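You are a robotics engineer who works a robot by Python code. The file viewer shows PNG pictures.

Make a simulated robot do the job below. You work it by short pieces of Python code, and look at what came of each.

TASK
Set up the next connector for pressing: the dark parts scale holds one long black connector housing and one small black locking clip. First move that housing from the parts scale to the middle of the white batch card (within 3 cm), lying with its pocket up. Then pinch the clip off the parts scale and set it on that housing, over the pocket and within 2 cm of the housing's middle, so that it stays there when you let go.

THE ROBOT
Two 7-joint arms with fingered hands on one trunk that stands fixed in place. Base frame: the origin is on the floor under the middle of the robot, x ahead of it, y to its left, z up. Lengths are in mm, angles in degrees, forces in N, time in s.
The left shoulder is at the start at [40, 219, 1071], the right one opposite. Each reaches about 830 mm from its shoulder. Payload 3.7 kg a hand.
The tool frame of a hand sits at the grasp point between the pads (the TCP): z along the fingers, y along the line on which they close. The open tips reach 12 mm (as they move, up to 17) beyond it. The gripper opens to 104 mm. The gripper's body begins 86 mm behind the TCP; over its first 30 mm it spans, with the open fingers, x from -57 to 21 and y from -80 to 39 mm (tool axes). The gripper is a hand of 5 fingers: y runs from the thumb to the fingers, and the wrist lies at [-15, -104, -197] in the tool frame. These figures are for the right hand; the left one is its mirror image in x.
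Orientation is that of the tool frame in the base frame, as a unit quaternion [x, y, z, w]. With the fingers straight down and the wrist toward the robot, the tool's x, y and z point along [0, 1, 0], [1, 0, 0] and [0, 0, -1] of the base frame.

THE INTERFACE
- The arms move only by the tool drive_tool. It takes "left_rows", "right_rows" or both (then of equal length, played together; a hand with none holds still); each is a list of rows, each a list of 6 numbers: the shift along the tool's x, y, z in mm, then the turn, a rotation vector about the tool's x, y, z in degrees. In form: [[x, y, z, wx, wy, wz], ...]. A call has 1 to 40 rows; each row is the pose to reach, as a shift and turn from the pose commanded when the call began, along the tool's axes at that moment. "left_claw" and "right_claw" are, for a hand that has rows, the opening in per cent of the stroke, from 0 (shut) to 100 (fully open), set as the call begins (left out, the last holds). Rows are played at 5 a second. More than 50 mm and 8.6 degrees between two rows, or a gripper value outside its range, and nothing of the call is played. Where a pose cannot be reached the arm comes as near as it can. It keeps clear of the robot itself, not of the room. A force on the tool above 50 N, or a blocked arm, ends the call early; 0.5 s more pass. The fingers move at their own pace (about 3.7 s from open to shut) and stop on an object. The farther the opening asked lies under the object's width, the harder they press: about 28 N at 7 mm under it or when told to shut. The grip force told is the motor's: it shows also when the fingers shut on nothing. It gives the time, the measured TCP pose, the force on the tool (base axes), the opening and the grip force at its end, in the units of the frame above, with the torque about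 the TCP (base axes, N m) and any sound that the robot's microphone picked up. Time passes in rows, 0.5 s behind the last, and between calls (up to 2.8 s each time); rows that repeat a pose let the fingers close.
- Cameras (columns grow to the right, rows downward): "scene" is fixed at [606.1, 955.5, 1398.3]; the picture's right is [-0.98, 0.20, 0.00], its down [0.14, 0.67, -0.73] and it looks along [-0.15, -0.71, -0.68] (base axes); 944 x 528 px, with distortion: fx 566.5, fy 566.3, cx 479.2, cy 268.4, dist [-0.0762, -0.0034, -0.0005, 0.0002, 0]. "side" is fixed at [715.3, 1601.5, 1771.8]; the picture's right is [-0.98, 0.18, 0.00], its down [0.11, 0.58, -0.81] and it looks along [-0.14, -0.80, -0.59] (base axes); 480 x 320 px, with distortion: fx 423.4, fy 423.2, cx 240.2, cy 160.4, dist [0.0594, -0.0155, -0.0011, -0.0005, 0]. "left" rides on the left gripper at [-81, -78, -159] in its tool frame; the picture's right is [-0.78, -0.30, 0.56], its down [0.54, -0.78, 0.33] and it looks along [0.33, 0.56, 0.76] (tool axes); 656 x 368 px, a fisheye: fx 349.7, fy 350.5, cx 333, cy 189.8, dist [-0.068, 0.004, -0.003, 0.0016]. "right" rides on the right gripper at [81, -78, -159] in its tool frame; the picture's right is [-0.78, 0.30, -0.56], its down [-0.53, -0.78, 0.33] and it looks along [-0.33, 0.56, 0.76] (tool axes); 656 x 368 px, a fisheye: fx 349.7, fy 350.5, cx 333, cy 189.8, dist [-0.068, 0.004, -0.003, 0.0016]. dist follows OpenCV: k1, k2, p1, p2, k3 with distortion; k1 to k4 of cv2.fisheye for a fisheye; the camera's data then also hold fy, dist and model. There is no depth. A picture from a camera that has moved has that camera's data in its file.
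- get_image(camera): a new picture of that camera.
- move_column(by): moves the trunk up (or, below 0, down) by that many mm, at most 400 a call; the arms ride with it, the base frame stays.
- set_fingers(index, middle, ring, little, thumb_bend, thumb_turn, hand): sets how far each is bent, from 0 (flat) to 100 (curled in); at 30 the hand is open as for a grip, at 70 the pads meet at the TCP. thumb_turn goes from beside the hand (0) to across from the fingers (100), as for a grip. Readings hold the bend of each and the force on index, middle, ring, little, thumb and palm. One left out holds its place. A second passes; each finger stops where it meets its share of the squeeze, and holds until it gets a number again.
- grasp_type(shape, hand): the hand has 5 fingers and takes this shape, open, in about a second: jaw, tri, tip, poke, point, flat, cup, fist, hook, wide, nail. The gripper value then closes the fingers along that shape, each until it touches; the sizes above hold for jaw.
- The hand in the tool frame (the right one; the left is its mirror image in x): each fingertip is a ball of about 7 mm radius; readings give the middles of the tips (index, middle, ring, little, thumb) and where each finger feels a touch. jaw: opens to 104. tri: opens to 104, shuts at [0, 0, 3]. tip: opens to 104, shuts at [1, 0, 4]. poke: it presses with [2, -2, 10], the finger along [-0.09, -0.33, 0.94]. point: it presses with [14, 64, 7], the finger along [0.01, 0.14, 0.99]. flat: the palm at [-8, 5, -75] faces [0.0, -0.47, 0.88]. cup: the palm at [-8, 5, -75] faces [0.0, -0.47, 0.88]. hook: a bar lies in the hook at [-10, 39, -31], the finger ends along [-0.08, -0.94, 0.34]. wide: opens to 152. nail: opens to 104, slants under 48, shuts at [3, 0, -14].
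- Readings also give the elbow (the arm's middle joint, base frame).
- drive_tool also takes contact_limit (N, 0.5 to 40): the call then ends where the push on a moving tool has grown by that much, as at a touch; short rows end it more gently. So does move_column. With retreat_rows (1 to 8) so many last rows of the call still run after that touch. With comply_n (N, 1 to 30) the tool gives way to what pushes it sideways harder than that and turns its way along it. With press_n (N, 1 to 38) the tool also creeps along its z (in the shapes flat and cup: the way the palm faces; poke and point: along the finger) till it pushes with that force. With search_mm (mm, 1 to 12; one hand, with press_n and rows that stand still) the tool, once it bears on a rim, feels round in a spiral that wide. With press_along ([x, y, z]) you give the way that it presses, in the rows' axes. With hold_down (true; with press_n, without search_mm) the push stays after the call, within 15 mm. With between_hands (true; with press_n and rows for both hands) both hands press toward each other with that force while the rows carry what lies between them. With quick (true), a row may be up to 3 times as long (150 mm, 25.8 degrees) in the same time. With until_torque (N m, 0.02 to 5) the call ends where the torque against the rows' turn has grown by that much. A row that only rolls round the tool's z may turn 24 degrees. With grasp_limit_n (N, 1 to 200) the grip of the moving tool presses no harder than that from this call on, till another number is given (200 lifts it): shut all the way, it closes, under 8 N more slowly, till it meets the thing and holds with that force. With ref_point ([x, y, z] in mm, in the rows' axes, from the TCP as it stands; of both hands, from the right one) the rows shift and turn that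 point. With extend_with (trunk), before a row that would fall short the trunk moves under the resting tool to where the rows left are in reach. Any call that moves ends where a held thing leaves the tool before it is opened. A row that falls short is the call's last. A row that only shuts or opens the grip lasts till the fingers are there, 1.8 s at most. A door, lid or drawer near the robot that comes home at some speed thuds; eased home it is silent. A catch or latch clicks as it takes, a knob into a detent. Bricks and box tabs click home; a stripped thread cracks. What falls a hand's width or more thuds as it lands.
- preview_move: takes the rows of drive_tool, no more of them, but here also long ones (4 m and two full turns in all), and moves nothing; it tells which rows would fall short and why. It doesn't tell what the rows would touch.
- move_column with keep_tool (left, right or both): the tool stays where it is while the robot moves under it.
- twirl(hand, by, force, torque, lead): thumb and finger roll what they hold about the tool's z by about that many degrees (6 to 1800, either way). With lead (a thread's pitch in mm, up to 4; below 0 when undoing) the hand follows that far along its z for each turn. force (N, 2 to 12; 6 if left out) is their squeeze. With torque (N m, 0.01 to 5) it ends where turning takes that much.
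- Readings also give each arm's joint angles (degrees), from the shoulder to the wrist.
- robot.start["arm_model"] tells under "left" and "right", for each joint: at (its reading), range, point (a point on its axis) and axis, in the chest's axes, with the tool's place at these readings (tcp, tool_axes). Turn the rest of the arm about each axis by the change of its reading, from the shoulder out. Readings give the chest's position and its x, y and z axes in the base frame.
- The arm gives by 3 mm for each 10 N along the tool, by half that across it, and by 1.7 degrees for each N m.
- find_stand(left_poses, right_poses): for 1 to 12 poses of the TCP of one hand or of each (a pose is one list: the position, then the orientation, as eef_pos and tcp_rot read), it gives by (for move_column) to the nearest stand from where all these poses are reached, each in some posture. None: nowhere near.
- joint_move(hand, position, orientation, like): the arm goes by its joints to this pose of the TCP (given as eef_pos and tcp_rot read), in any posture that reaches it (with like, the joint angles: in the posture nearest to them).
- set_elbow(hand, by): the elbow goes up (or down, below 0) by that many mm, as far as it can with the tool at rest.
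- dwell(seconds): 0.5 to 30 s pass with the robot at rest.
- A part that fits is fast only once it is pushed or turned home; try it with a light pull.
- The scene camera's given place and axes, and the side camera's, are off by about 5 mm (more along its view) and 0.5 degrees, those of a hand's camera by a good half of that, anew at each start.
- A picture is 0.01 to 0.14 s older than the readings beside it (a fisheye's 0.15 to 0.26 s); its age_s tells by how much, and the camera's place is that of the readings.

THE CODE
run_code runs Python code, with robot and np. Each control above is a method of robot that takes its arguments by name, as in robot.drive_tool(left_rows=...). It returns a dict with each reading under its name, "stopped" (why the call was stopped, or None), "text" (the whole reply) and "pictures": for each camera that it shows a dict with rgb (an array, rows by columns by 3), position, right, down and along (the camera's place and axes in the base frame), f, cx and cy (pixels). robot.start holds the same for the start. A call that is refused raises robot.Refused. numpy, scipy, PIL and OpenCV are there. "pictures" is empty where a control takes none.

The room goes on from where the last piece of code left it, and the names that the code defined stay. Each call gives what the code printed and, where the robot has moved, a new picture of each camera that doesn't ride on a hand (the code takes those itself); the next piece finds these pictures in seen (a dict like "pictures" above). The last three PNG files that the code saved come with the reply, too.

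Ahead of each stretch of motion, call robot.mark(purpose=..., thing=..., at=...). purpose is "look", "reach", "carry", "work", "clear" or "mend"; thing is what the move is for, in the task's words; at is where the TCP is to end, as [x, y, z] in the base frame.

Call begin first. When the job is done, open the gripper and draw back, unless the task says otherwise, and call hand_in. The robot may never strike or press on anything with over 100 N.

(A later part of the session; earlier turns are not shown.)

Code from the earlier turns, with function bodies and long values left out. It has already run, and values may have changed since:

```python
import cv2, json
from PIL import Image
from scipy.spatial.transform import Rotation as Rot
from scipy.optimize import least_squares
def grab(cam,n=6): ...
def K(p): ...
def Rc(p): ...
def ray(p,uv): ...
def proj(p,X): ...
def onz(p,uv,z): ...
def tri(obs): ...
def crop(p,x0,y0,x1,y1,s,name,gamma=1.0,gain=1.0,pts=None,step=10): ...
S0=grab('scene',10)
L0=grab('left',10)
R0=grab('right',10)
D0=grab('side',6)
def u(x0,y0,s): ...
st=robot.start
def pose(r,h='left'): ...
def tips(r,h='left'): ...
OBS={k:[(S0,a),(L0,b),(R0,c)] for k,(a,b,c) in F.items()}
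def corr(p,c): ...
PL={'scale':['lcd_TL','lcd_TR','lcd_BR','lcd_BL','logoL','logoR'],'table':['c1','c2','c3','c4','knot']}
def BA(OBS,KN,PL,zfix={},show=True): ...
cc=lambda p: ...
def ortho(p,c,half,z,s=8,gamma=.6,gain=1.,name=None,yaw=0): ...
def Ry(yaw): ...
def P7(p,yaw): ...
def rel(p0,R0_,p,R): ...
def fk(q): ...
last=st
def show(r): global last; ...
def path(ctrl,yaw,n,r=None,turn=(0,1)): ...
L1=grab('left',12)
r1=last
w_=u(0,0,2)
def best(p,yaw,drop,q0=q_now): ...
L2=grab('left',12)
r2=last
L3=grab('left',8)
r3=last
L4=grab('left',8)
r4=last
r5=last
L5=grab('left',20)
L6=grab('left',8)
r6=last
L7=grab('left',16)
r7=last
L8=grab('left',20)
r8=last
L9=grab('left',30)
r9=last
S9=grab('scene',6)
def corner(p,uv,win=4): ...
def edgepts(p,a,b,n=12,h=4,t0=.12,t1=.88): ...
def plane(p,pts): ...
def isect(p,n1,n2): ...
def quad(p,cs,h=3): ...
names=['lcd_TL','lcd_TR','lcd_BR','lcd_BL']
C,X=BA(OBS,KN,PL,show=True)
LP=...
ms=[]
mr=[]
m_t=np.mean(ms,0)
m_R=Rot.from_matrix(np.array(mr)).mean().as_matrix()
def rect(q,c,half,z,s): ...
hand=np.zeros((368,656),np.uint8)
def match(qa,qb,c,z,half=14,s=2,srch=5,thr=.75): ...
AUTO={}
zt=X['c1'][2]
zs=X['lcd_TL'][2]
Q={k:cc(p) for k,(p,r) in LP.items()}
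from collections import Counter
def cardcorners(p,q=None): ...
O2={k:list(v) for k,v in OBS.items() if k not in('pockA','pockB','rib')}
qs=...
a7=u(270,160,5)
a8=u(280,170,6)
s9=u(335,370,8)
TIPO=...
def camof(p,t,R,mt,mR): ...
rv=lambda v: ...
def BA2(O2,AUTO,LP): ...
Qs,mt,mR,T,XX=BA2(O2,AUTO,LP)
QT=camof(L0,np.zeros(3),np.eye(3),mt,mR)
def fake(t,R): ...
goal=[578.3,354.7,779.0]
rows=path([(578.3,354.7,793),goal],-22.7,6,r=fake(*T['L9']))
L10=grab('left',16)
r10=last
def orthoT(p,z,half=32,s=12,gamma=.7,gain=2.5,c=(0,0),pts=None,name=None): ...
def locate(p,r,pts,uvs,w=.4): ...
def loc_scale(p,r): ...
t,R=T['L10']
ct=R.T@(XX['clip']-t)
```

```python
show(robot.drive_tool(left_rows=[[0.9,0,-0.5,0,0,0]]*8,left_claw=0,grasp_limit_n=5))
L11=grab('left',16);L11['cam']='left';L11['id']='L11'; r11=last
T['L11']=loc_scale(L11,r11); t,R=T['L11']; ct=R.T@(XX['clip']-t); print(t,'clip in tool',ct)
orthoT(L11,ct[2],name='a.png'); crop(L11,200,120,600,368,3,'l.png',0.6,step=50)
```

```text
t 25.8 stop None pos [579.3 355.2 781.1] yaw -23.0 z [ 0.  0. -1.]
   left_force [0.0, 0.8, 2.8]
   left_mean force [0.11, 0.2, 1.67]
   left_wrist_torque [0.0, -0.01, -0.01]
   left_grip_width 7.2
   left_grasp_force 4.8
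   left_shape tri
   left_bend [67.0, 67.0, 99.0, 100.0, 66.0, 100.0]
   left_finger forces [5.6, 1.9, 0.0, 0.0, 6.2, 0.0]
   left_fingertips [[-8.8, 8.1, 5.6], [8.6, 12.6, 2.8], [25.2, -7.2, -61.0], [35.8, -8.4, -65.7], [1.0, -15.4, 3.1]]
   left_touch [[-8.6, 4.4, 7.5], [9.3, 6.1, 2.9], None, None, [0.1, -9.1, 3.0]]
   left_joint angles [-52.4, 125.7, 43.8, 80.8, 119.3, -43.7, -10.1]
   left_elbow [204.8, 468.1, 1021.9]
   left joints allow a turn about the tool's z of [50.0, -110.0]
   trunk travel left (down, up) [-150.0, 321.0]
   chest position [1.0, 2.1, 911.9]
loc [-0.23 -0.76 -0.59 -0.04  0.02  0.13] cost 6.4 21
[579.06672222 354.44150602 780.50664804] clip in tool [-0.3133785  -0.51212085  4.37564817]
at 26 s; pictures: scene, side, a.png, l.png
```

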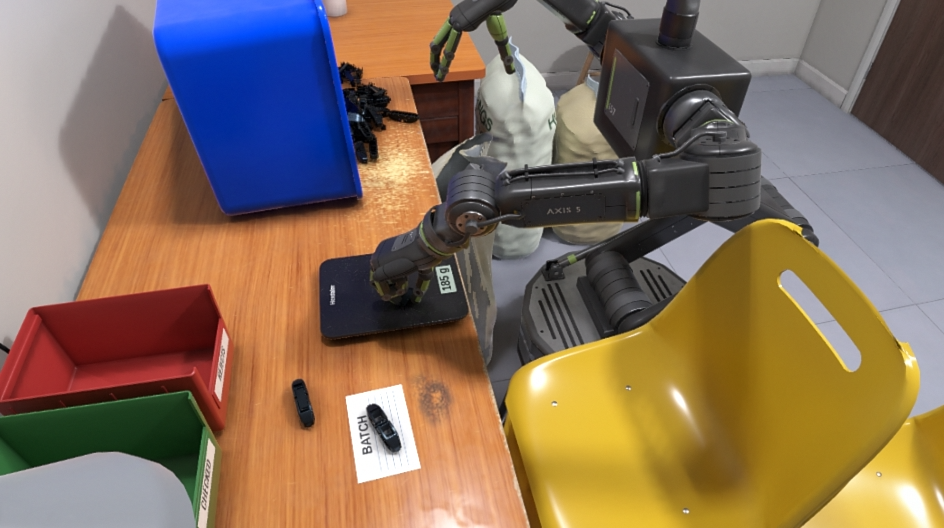

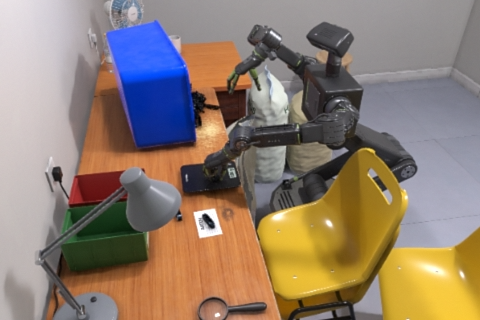

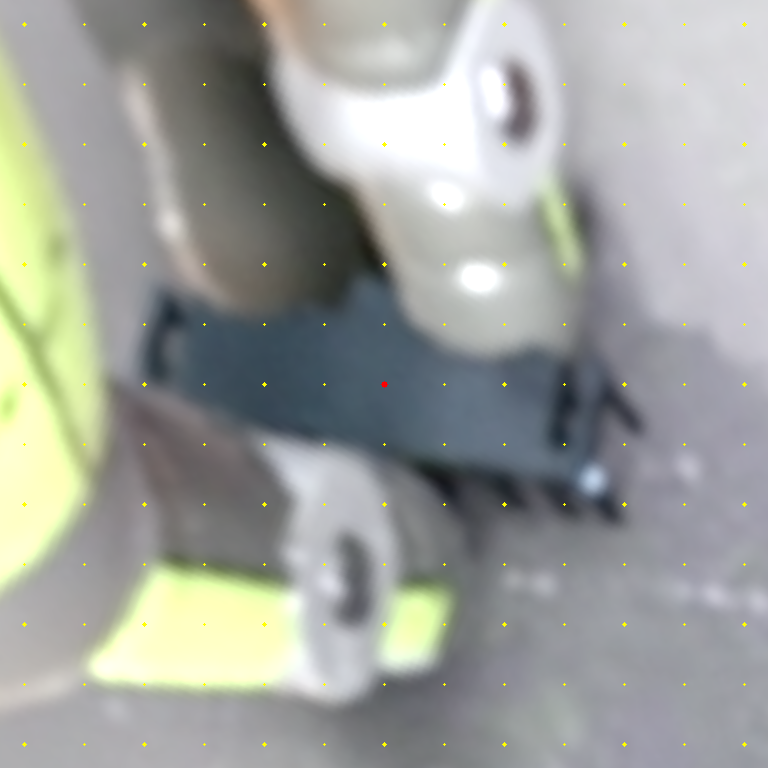

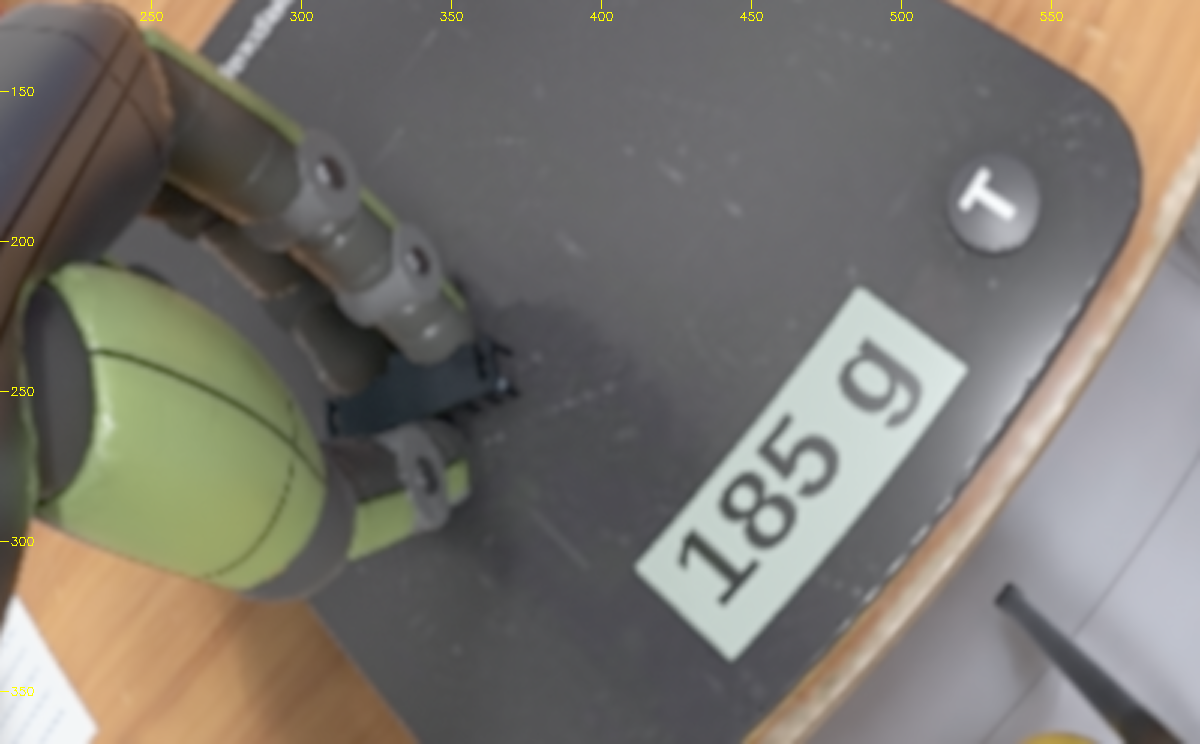

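```python
robot.mark(purpose='carry',thing='small black locking clip',at=[636,558,780])
show(robot.drive_tool(left_rows=[[0,0,-z,0,0,0] for z in (3,9,17)]))
L12=grab('left',20);L12['cam']='left';L12['id']='L12'; r12=last
T['L12']=loc_scale(L12,r12); print(T['L12'][0])
Image.fromarray(np.hstack([orthoT(L11,4.4),orthoT(L12,4.4)])).save('a.png')
def orthoQ(q,c,half,z,yaw,s=12,gamma=.5,gain=1.3,hv=None):
    hv=hv or half
    gu=(np.arange(int(2*half*s))+.5)/s-half; gv=(np.arange(int(2*hv*s))+.5)/s-hv
    U,V=np.meshgrid(gu,gv); a=np.radians(yaw)
    f=np.array([np.cos(a),np.sin(a)]); lft=np.array([-np.sin(a),np.cos(a)])
    XY=np.array(c[:2])-V.reshape(-1,1)*f-U.reshape(-1,1)*lft
    uv=proj(q,np.c_[XY,np.full(len(XY),z)]).reshape(*U.shape,2).astype(np.float32)
    b=cv2.remap(q['avg'].astype(np.float32),uv[...,0],uv[...,1],cv2.INTER_CUBIC)
    b=(np.clip(gain*(np.clip(b,0,255)/255)**gamma,0,1)*255).astype(np.uint8).copy()
    for t in range(-int(half//5)*5,int(half)+1,5):
        for t2 in range(-int(hv//5)*5,int(hv)+1,5):
            cv2.circle(b,(int((t+half)*s),int((t2+hv)*s)),(1 if (t%10 or t2%10) else 2) if (t or t2) else 3,(255,255,0) if (t or t2) else (255,0,0),-1)
    return b
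QS9=dict(Qs['S']); QS9['avg']=S9['avg']
Image.fromarray(np.vstack([orthoQ(q,(635.5,558.5),45,767,23,hv=16) for q in (Qs['L7'],Qs['L8'],QS9)])).save('l.png')
Image.fromarray(np.vstack([orthoQ(q,(613.3,273.5),45,785.2,-22.7,hv=16,gain=1.7) for q in (Qs['L3'],Qs['L1'],Qs['S'])])).save('r.png')
```

```text
t 26.8 stop None pos [578.7 354.5 796.1] yaw -23.0 z [ 0.  0. -1.]
   left_force [0.4, -0.8, -0.1]
   left_wrist_torque [0.02, -0.05, 0.05]
   left_grip_width 6.3
   left_grasp_force 5.2
   left_shape tri
   left_bend [67.0, 67.0, 100.0, 100.0, 67.0, 100.0]
   left_finger forces [3.7, 2.0, 0.0, 0.1, 5.7, 0.0]
   left_fingertips [[-8.8, 8.1, 5.6], [9.2, 11.5, 3.9], [24.9, -5.8, -63.5], [36.2, -6.8, -69.0], [1.0, -15.4, 3.1]]
   left_touch [[-8.1, 4.3, 5.6], [9.8, 5.8, 2.7], None, None, [0.2, -8.9, 4.3]]
   left_joint angles [-50.9, 126.0, 44.3, 80.2, 119.8, -45.8, -10.1]
   left_elbow [205.5, 469.2, 1028.0]
   left joints allow a turn about the tool's z of [50.0, -110.0]
   trunk travel left (down, up) [-150.0, 321.0]
   chest position [1.2, 2.1, 911.9]
loc [ 0.64 -0.39 -1.55  0.13  0.08  0.15] cost 29.9 31
[579.34195564 354.10810475 794.54763579]
at 27 s; pictures: scene, side, a.png, l.png, r.png
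```

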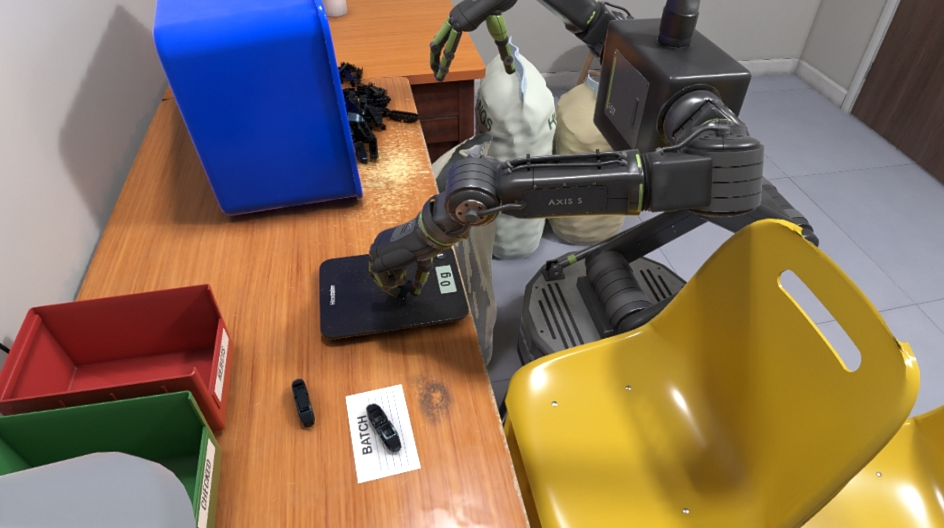

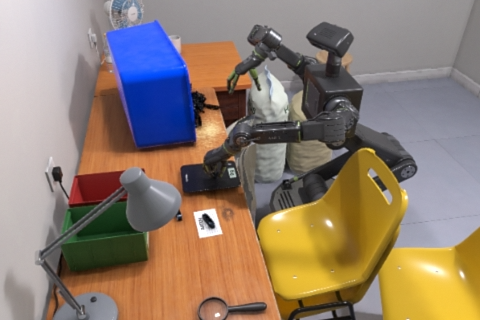

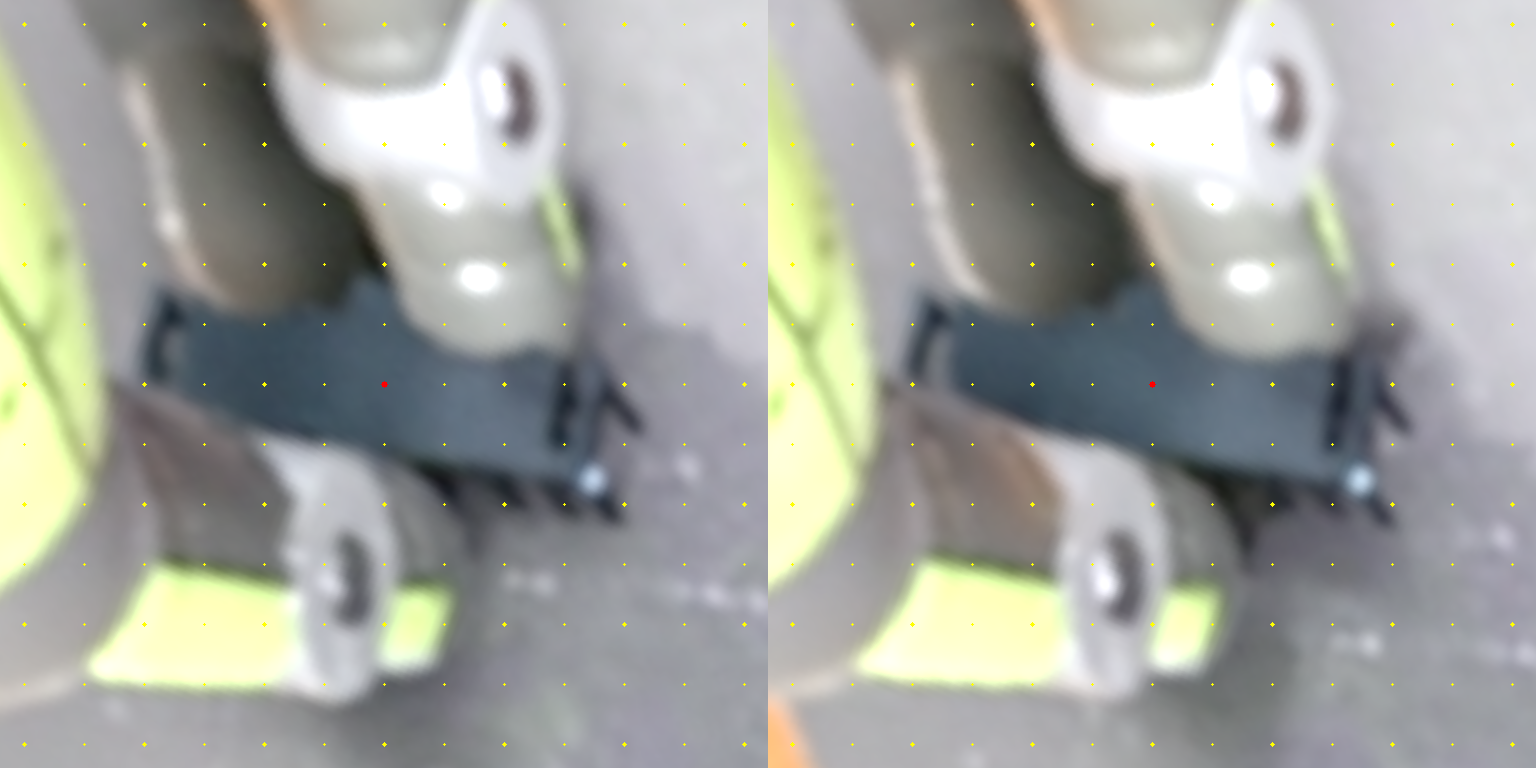

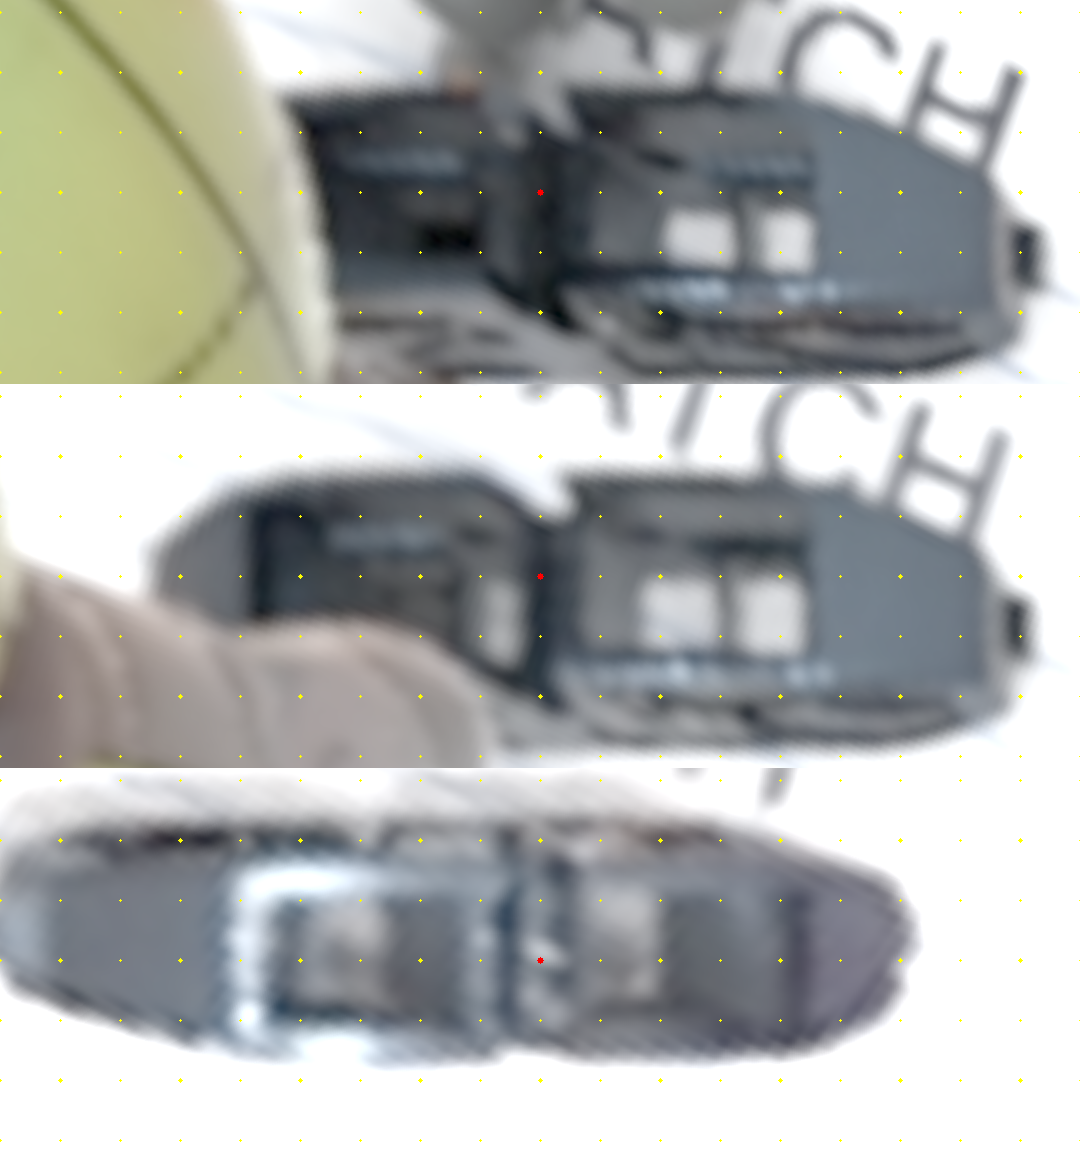

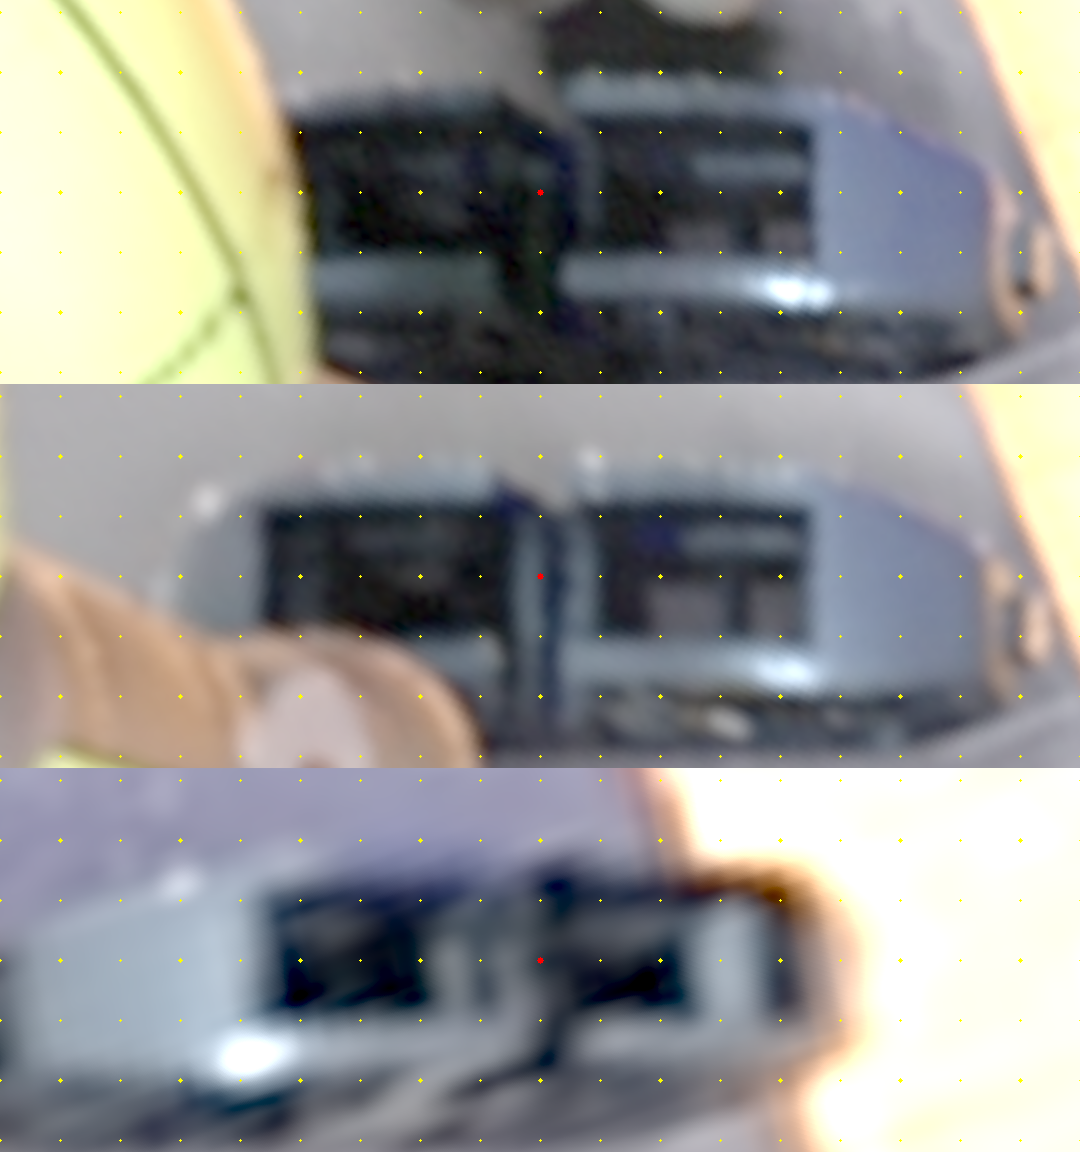

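```python
HC=np.array([635.3,559.0,767.0]); HY=23.2
goal=[636.2,558.7,788]
rows=path([(582,375,835),(636,552,835),goal],32.2,14,r=fake(*T['L12']),turn=(0,.9))
pv=robot.preview_move(left_rows=rows)['text']; print(pv)
assert pv.startswith('every')
robot.mark(purpose='carry',thing='small black locking clip',at=[636,558.5,779])
show(robot.drive_tool(left_rows=rows))
def loc_card(p,r):
    q=camof(p,*pose(r),mt,mR)
    for it in range(2):
        a,b=cardcorners(p,q); pts=[XX['c1'],XX['c4']]; uvs=[a,b]
        cand=[(x,y) for x in range(540,790,14) for y in range(430,660,14) if np.hypot(x-735,y-502)>58 and np.hypot(x-640,y-560)>52]+[(664,528),(670,534)]
        for c in cand:
            uv=match(Qs['L8'],q,c,748.8,half=11,srch=4)
            if uv is not None: pts.append([*c,748.8]); uvs.append(uv)
        t,R=locate(p,r,pts,uvs); q=camof(p,t,R,mt,mR)
    return t,R
for k in ('c1','c2','c3','c4'): X[k]=XX[k]
def look_card(nm):
    p=grab('left',20);p['cam']='left';p['id']=nm; LPX[nm]=(p,last)
    t,R=T[nm]=loc_card(p,last); h=R.T@(HC-t)
    print('tcp',t.round(2),'yaw',np.degrees(np.arctan2(R[1,1],R[0,1])).round(2),'housing in tool',h.round(2))
    return p,h
LPX={}
L13,h=look_card('L13')
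Image.fromarray(np.hstack([orthoT(L13,4.4,gamma=.5,gain=1.4),orthoT(L13,h[2],gamma=.5,gain=1.4)])).save('a.png')
crop(L13,280,170,470,330,6,'l.png',0.55)
S13=grab('scene',4); crop(S13,335,380,435,480,9,'r.png',0.5)
```

```text
every row is in reach
left fingertips at the last pose, as now bent (base frame): [[648.0, 556.0, 786.0], [642.0, 573.0, 787.0], [618.0, 577.0, 855.0], [611.0, 587.0, 860.0], [623.0, 552.0, 788.0]]
t 30.1 stop None pos [636.1 561.5 791. ] yaw 32.1 z [-0.0035  0.0019 -1.    ]
   left_force [0.4, 0.0, -0.6]
   left_wrist_torque [-0.03, 0.02, -0.01]
   left_grip_width 7.7
   left_grasp_force 5.1
   left_shape tri
   left_bend [67.0, 67.0, 100.0, 100.0, 65.0, 100.0]
   left_finger forces [4.2, 1.7, 0.0, 0.0, 5.9, 0.0]
   left_fingertips [[-8.6, 8.1, 5.4], [9.2, 11.5, 3.9], [24.1, -5.1, -64.2], [36.2, -6.8, -69.0], [0.9, -14.6, 3.2]]
   left_touch [[-8.0, 4.5, 5.0], [8.6, 5.9, 3.4], None, None, [0.4, -9.4, 3.6]]
   left_joint angles [-62.3, 136.9, 34.0, 40.9, 116.1, -49.0, 23.5]
   left_elbow [258.3, 428.0, 1007.2]
   left joints allow a turn about the tool's z of [20.0, -30.0]
   trunk travel left (down, up) [-150.0, 321.0]
   chest position [1.5, 2.3, 911.9]
loc [ 0.72 -1.18  1.13 -0.01 -0.17 -0.01] cost 19.1 12
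loc [ 0.72 -1.21  1.18 -0.01 -0.16 -0.01] cost 18.7 12
tcp [636.82 560.29 792.18] yaw 32.1 housing in tool [-0.33 -1.98 25.17]
at 30 s; pictures: scene, side, a.png, l.png, r.png
```

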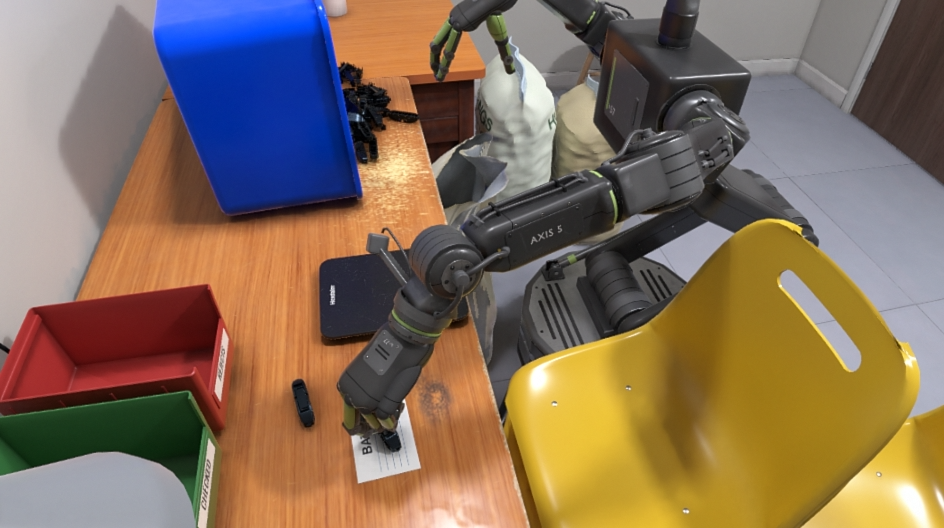

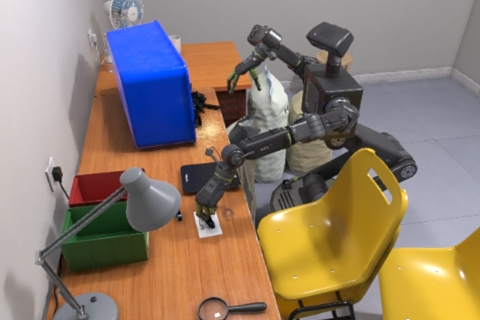

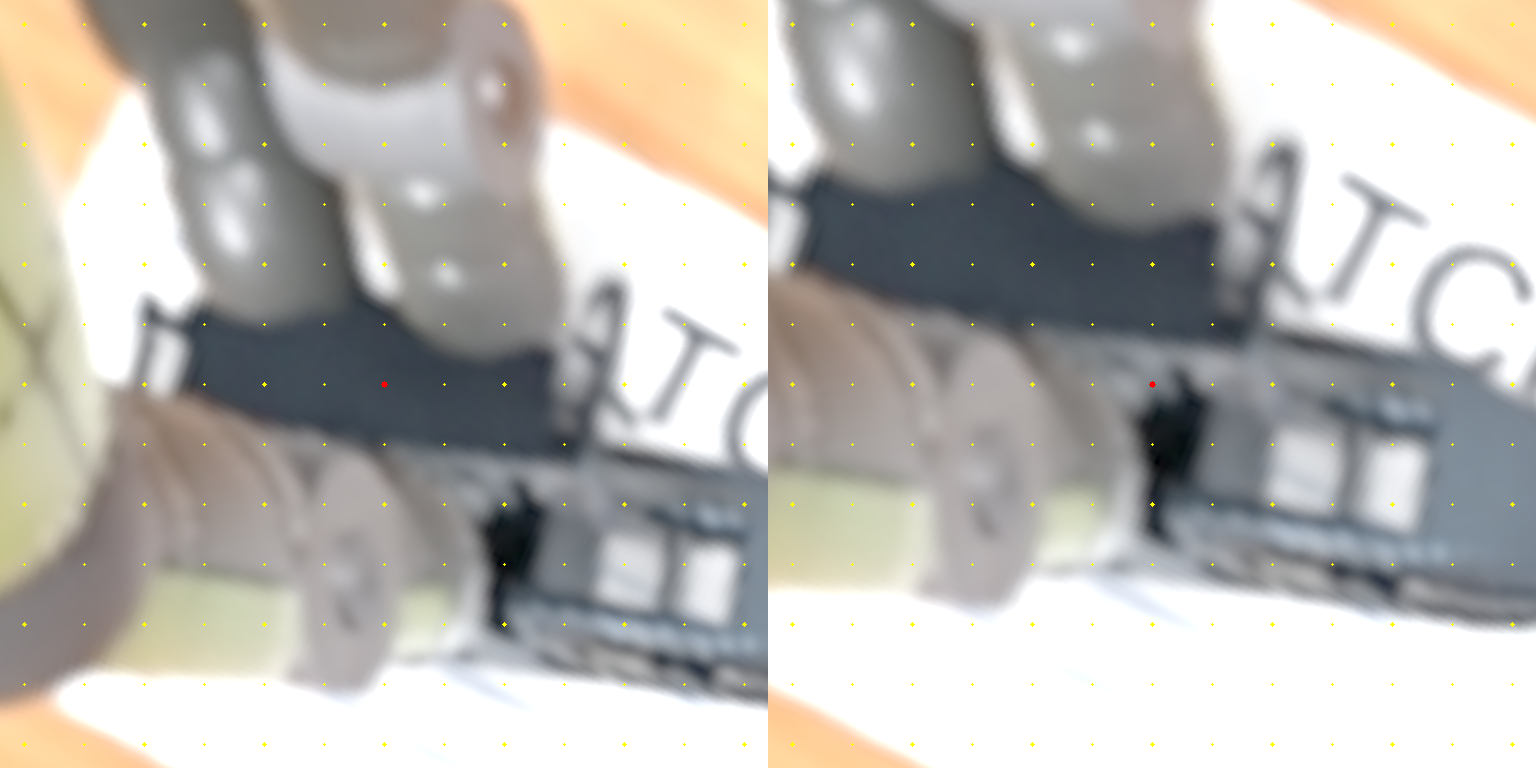

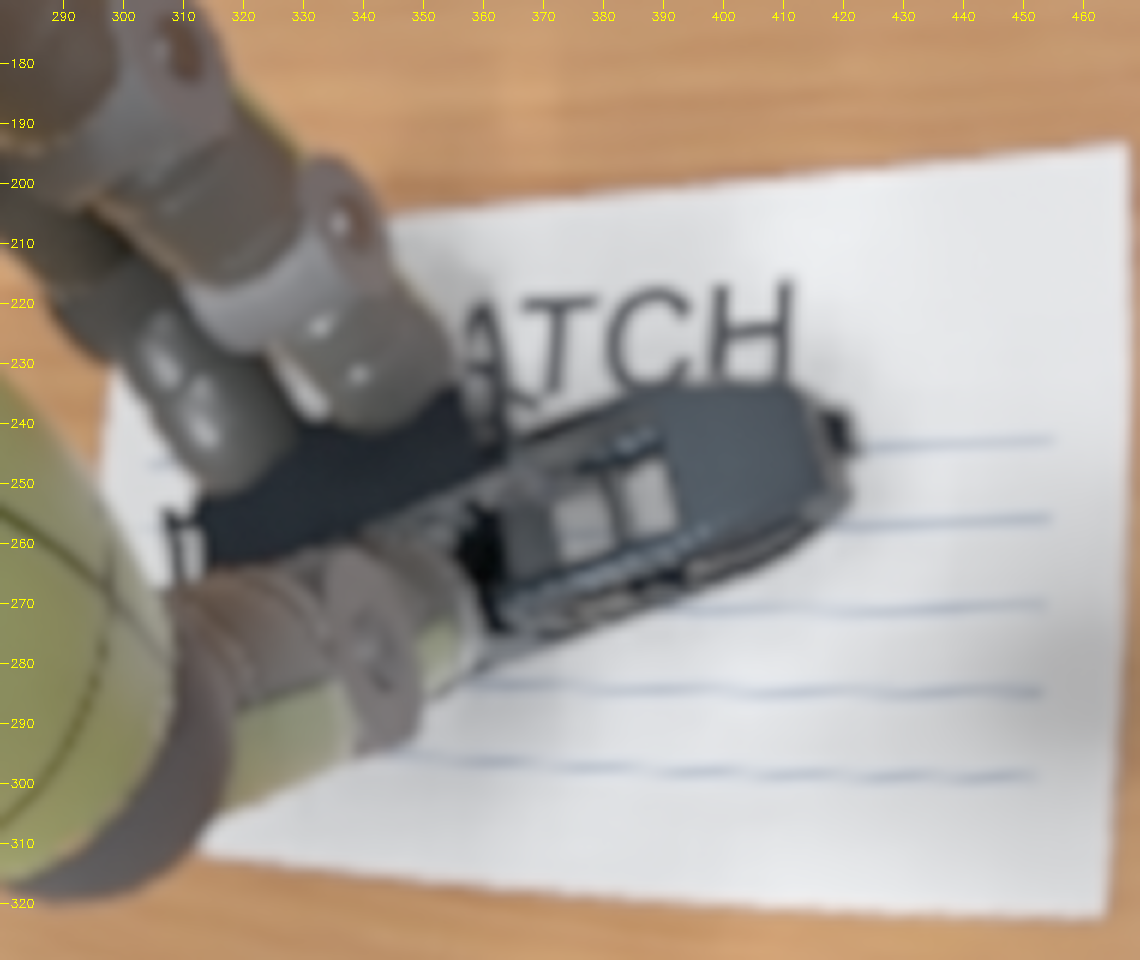

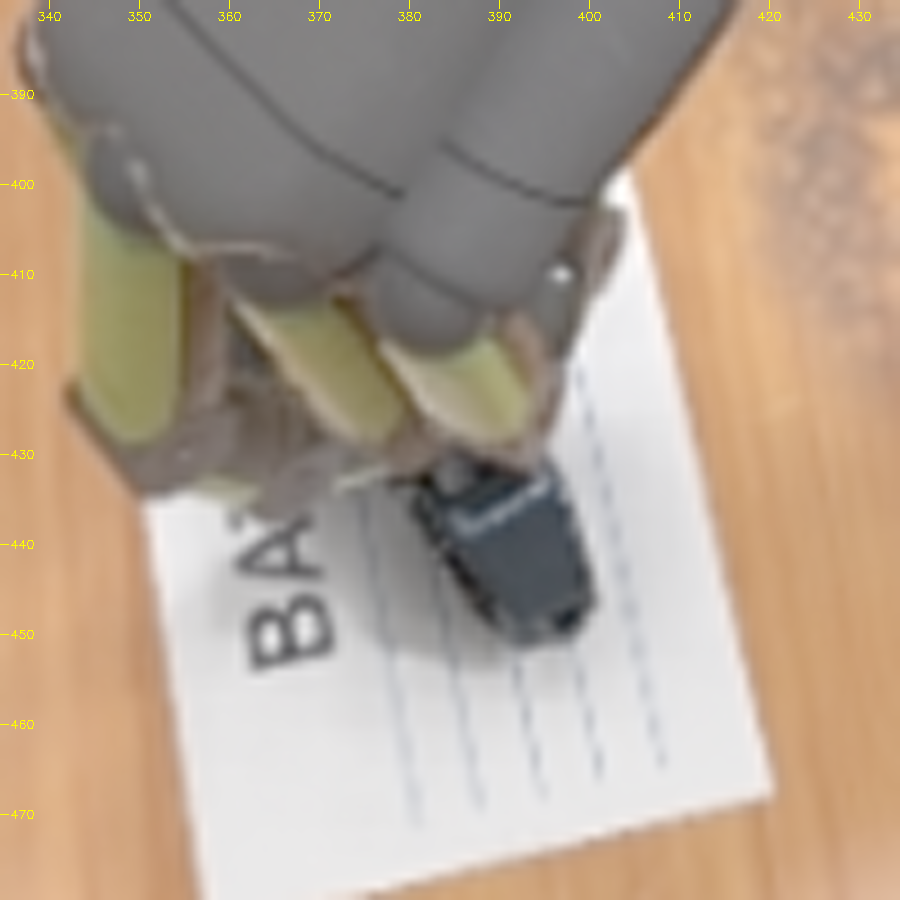

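```python
L13b=grab('left',40)
a=crop(L12,295,215,380,290,9,None,0.7,gain=2.6); b=crop(L13b,295,215,380,290,9,None,0.7,gain=1.15)
Image.fromarray(np.hstack([a,b])).save('a.png')
def sharp(p,k=1.5,s=1.3):
    q=dict(p); g=p['avg']; q['avg']=np.clip(g+k*(g-cv2.GaussianBlur(g,(0,0),s)),0,255); return q
crop(sharp(L13b),300,220,380,280,16,'l.png',0.7,gain=1.2)
R13=grab('right',6); print(proj(Qs['R'],HC)); crop(R13,0,0,200,100,5,'r.png',.7)
print(np.abs(L13b['avg']-L13['avg'])[220:280,300:380].mean())
```

```text
[[56.95851951 -6.35246504]]
1.406625
at 30 s; pictures: a.png, l.png, r.png
```

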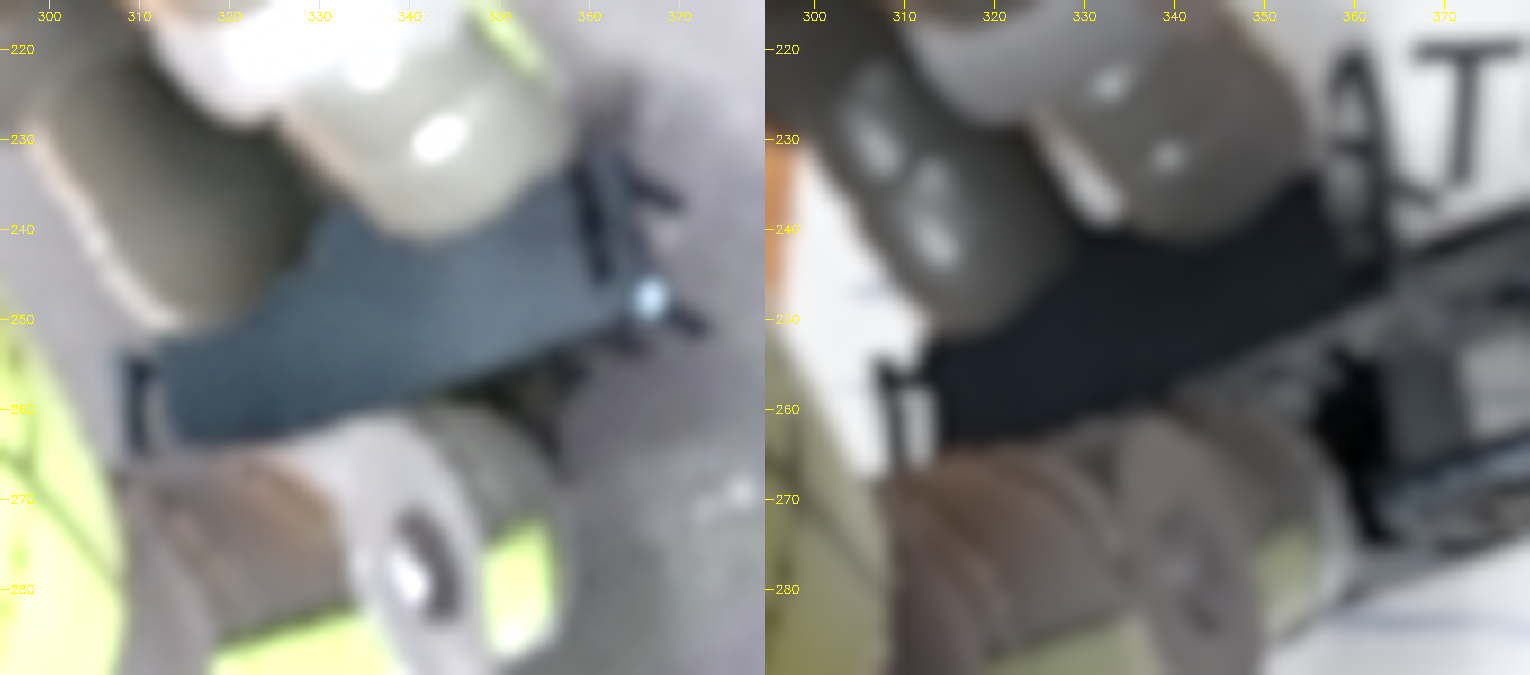

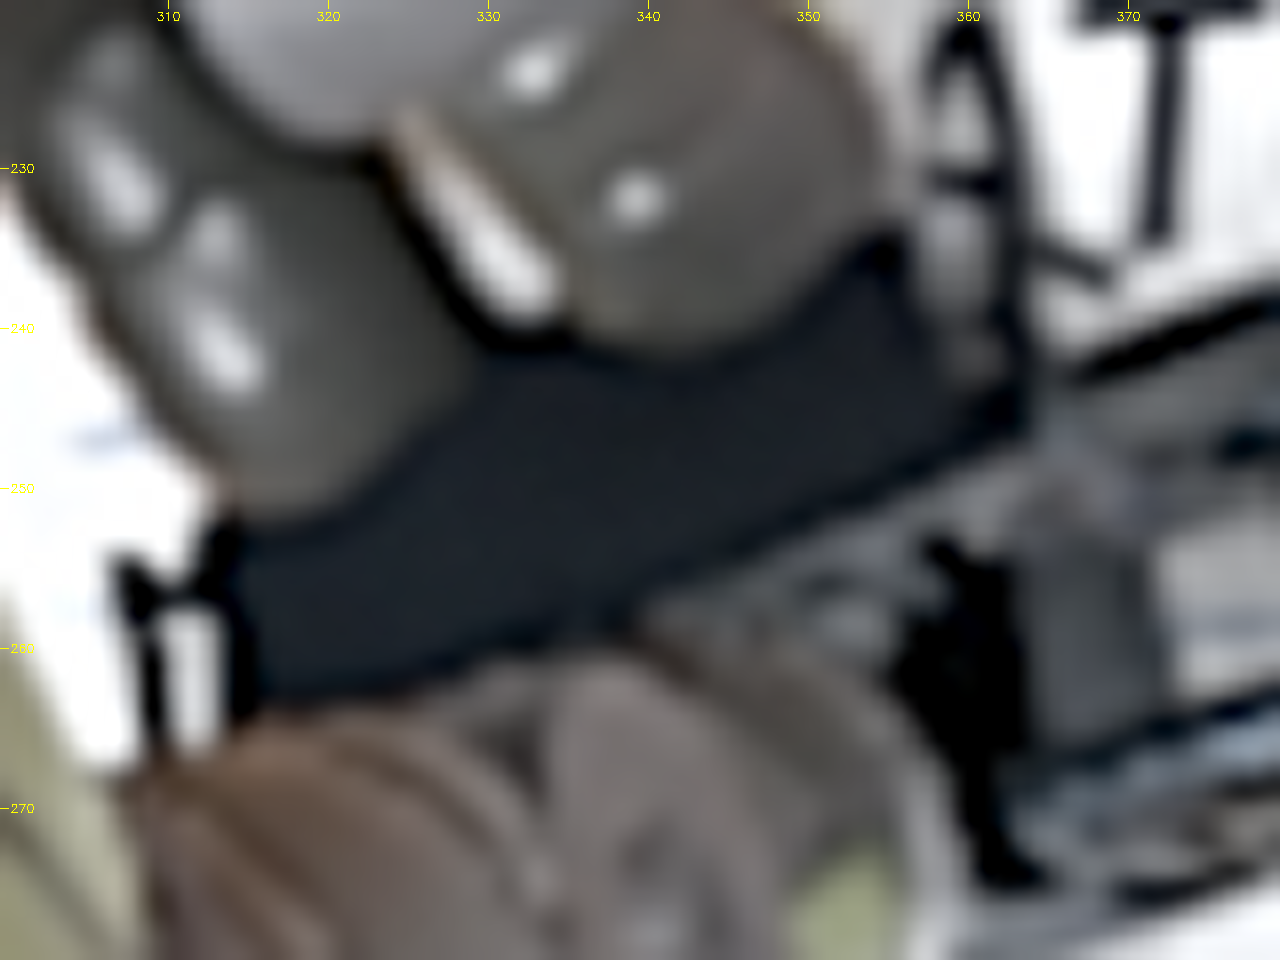

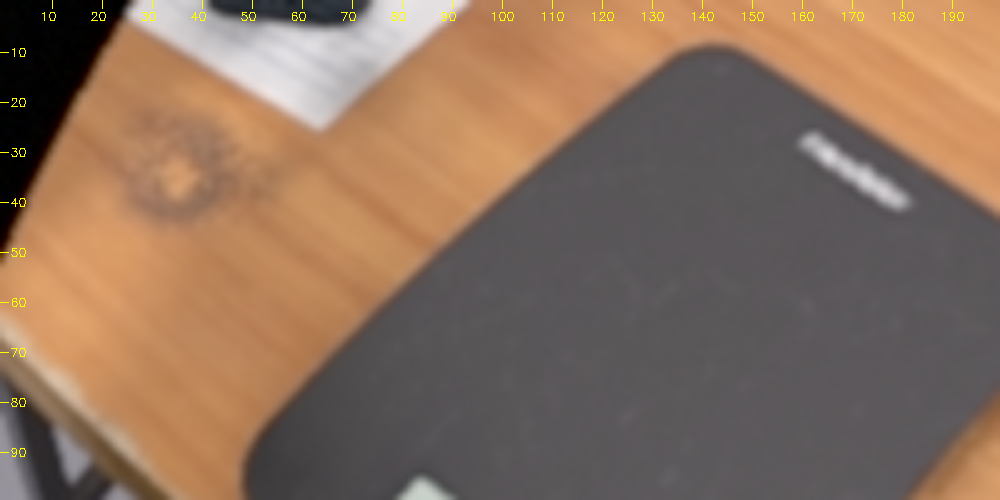

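```python
def oT(X_,Y_,z,half=32,s=12): return proj(QT,[half-X_/s,half-Y_/s,z])[0]
c10=np.array([32-371/12,32-378/12,3.7])
M={'FL':onz(QT,oT(153,323,3.7),3.7)[0]-c10,'legFR':onz(QT,oT(637,383,3.7),12.6)[0]-c10,'legNR':onz(QT,oT(636,479,3.7),12.6)[0]-c10,
   'NR':onz(QT,oT(592,438,3.7),3.7)[0]-c10,'FR':onz(QT,oT(590,320,3.7),3.7)[0]-c10,'barL':onz(QT,oT(157,400,3.7),4.4)[0]-c10}
print({k:v.round(1) for k,v in M.items()})
def fitclip(obs,near,z0=4.4):
    def tf(x,P): return np.array(P)@rv(x[3:]).T+x[:3]
    def res(x):
        r=[(x[2]-z0)/.7,x[3]/6,x[4]/2]
        for k,uv in obs.items():
            e=(proj(QT,tf(x,M[k]))[0]-uv)/.7
            r+=list(e if k!='barL' else e[:1])
        a,b=proj(QT,tf(x,[[0,-5.3,0],[-18,-5.3,0]])); n=np.array([a[1]-b[1],b[0]-a[0]]); n/=np.linalg.norm(n)
        return r+[(np.array(q)-a)@n/.7 for q in near]
    s=least_squares(res,[0,0,4.4,0,0,9]); print(s.x.round(2),round(2*s.cost,1),'legs middle',tf(s.x,[0,0,9]).round(2)); return s.x
fitclip({'FL':(308.8,254.3),'legFR':(370.2,237.7),'legNR':(372.6,251.3),'NR':(366.3,248),'FR':(362,232),'barL':(310,263)},[(345,256.7),(358,251.7)])
xc=fitclip({'FL':(307.3,254.8),'legFR':(369,237.2),'NR':(364.6,246.3),'barL':(309,263)},[(345,255.5),(358,249.8)])
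```

```text
{'FL': array([18.2,  4.6, -0. ]), 'legFR': array([-18.8,   4.1,   8.9]), 'legNR': array([-18.8,  -4.4,   8.9]), 'NR': array([-18.4,  -5. ,  -0. ]), 'FR': array([-18.2,   4.8,  -0. ]), 'barL': array([18.3, -1.5,  0.7])}
[ 1.08 -0.22  4.39  2.98  2.25  8.11] 4.0 legs middle [ 1.46 -0.66 13.37]
[1.62 0.32 4.24 4.64 2.55 6.28] 3.4 legs middle [ 2.06 -0.38 13.21]
at 30 s; pictures: none, as the robot has not moved
```

```python
d=np.array([-1.8,-1.9,0,0,0,1.9])
rows=[list(map(float,d*a+np.array([0,0,z,0,0,0]))) for a,z in ((.4,2.5),(.8,6),(1,8.7),(1,10))]
show(robot.drive_tool(left_rows=rows))
L14,h=look_card('L14')
def hpts(yaw=HY):
    R=Ry(yaw); return [HC+R@np.array([x,y,0]) for x in np.linspace(-22.7,22.7,13) for y in(-5.5,5.5)]
crop(sharp(L14),295,205,410,285,11,'a.png',0.7,gain=1.3)
crop(sharp(L14),295,205,410,285,11,'l.png',0.7,gain=1.3,pts=proj(camof(L14,*T['L14'],mt,mR),hpts()))
```

```text
t 31.0 stop None pos [636.  556.7 781.5] yaw 30.51 z [-0.0062  0.0012 -1.    ]
   left_force [1.6, -0.1, 1.4]
   left_wrist_torque [0.0, 0.0, 0.01]
   left_grip_width 7.8
   left_grasp_force 5.4
   left_shape tri
   left_bend [67.0, 67.0, 100.0, 100.0, 65.0, 100.0]
   left_finger forces [4.5, 3.2, 0.0, 0.1, 5.9, 0.0]
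   left_fingertips [[-8.6, 8.1, 5.4], [9.2, 10.6, 3.1], [24.1, -5.1, -64.2], [36.2, -6.8, -69.0], [0.4, -15.3, 2.2]]
   left_touch [[-7.6, 3.6, 4.6], [9.5, 7.6, 6.5], None, None, [-0.5, -8.9, 3.5]]
   left_joint angles [-62.6, 136.1, 34.2, 42.8, 115.8, -47.4, 22.9]
   left_elbow [258.2, 430.8, 1004.8]
   left joints allow a turn about the tool's z of [20.0, -30.0]
   trunk travel left (down, up) [-150.0, 321.0]
   chest position [1.4, 2.3, 911.9]
loc [-0.12  0.75  1.82 -0.02 -0.15  0.13] cost 24.2 12
loc [-0.05  0.81  1.66 -0.01 -0.15  0.08] cost 17.3 10
tcp [635.95 557.51 783.16] yaw 30.59 housing in tool [ 1.57  0.24 16.17]
at 31 s; pictures: scene, side, a.png, l.png
```

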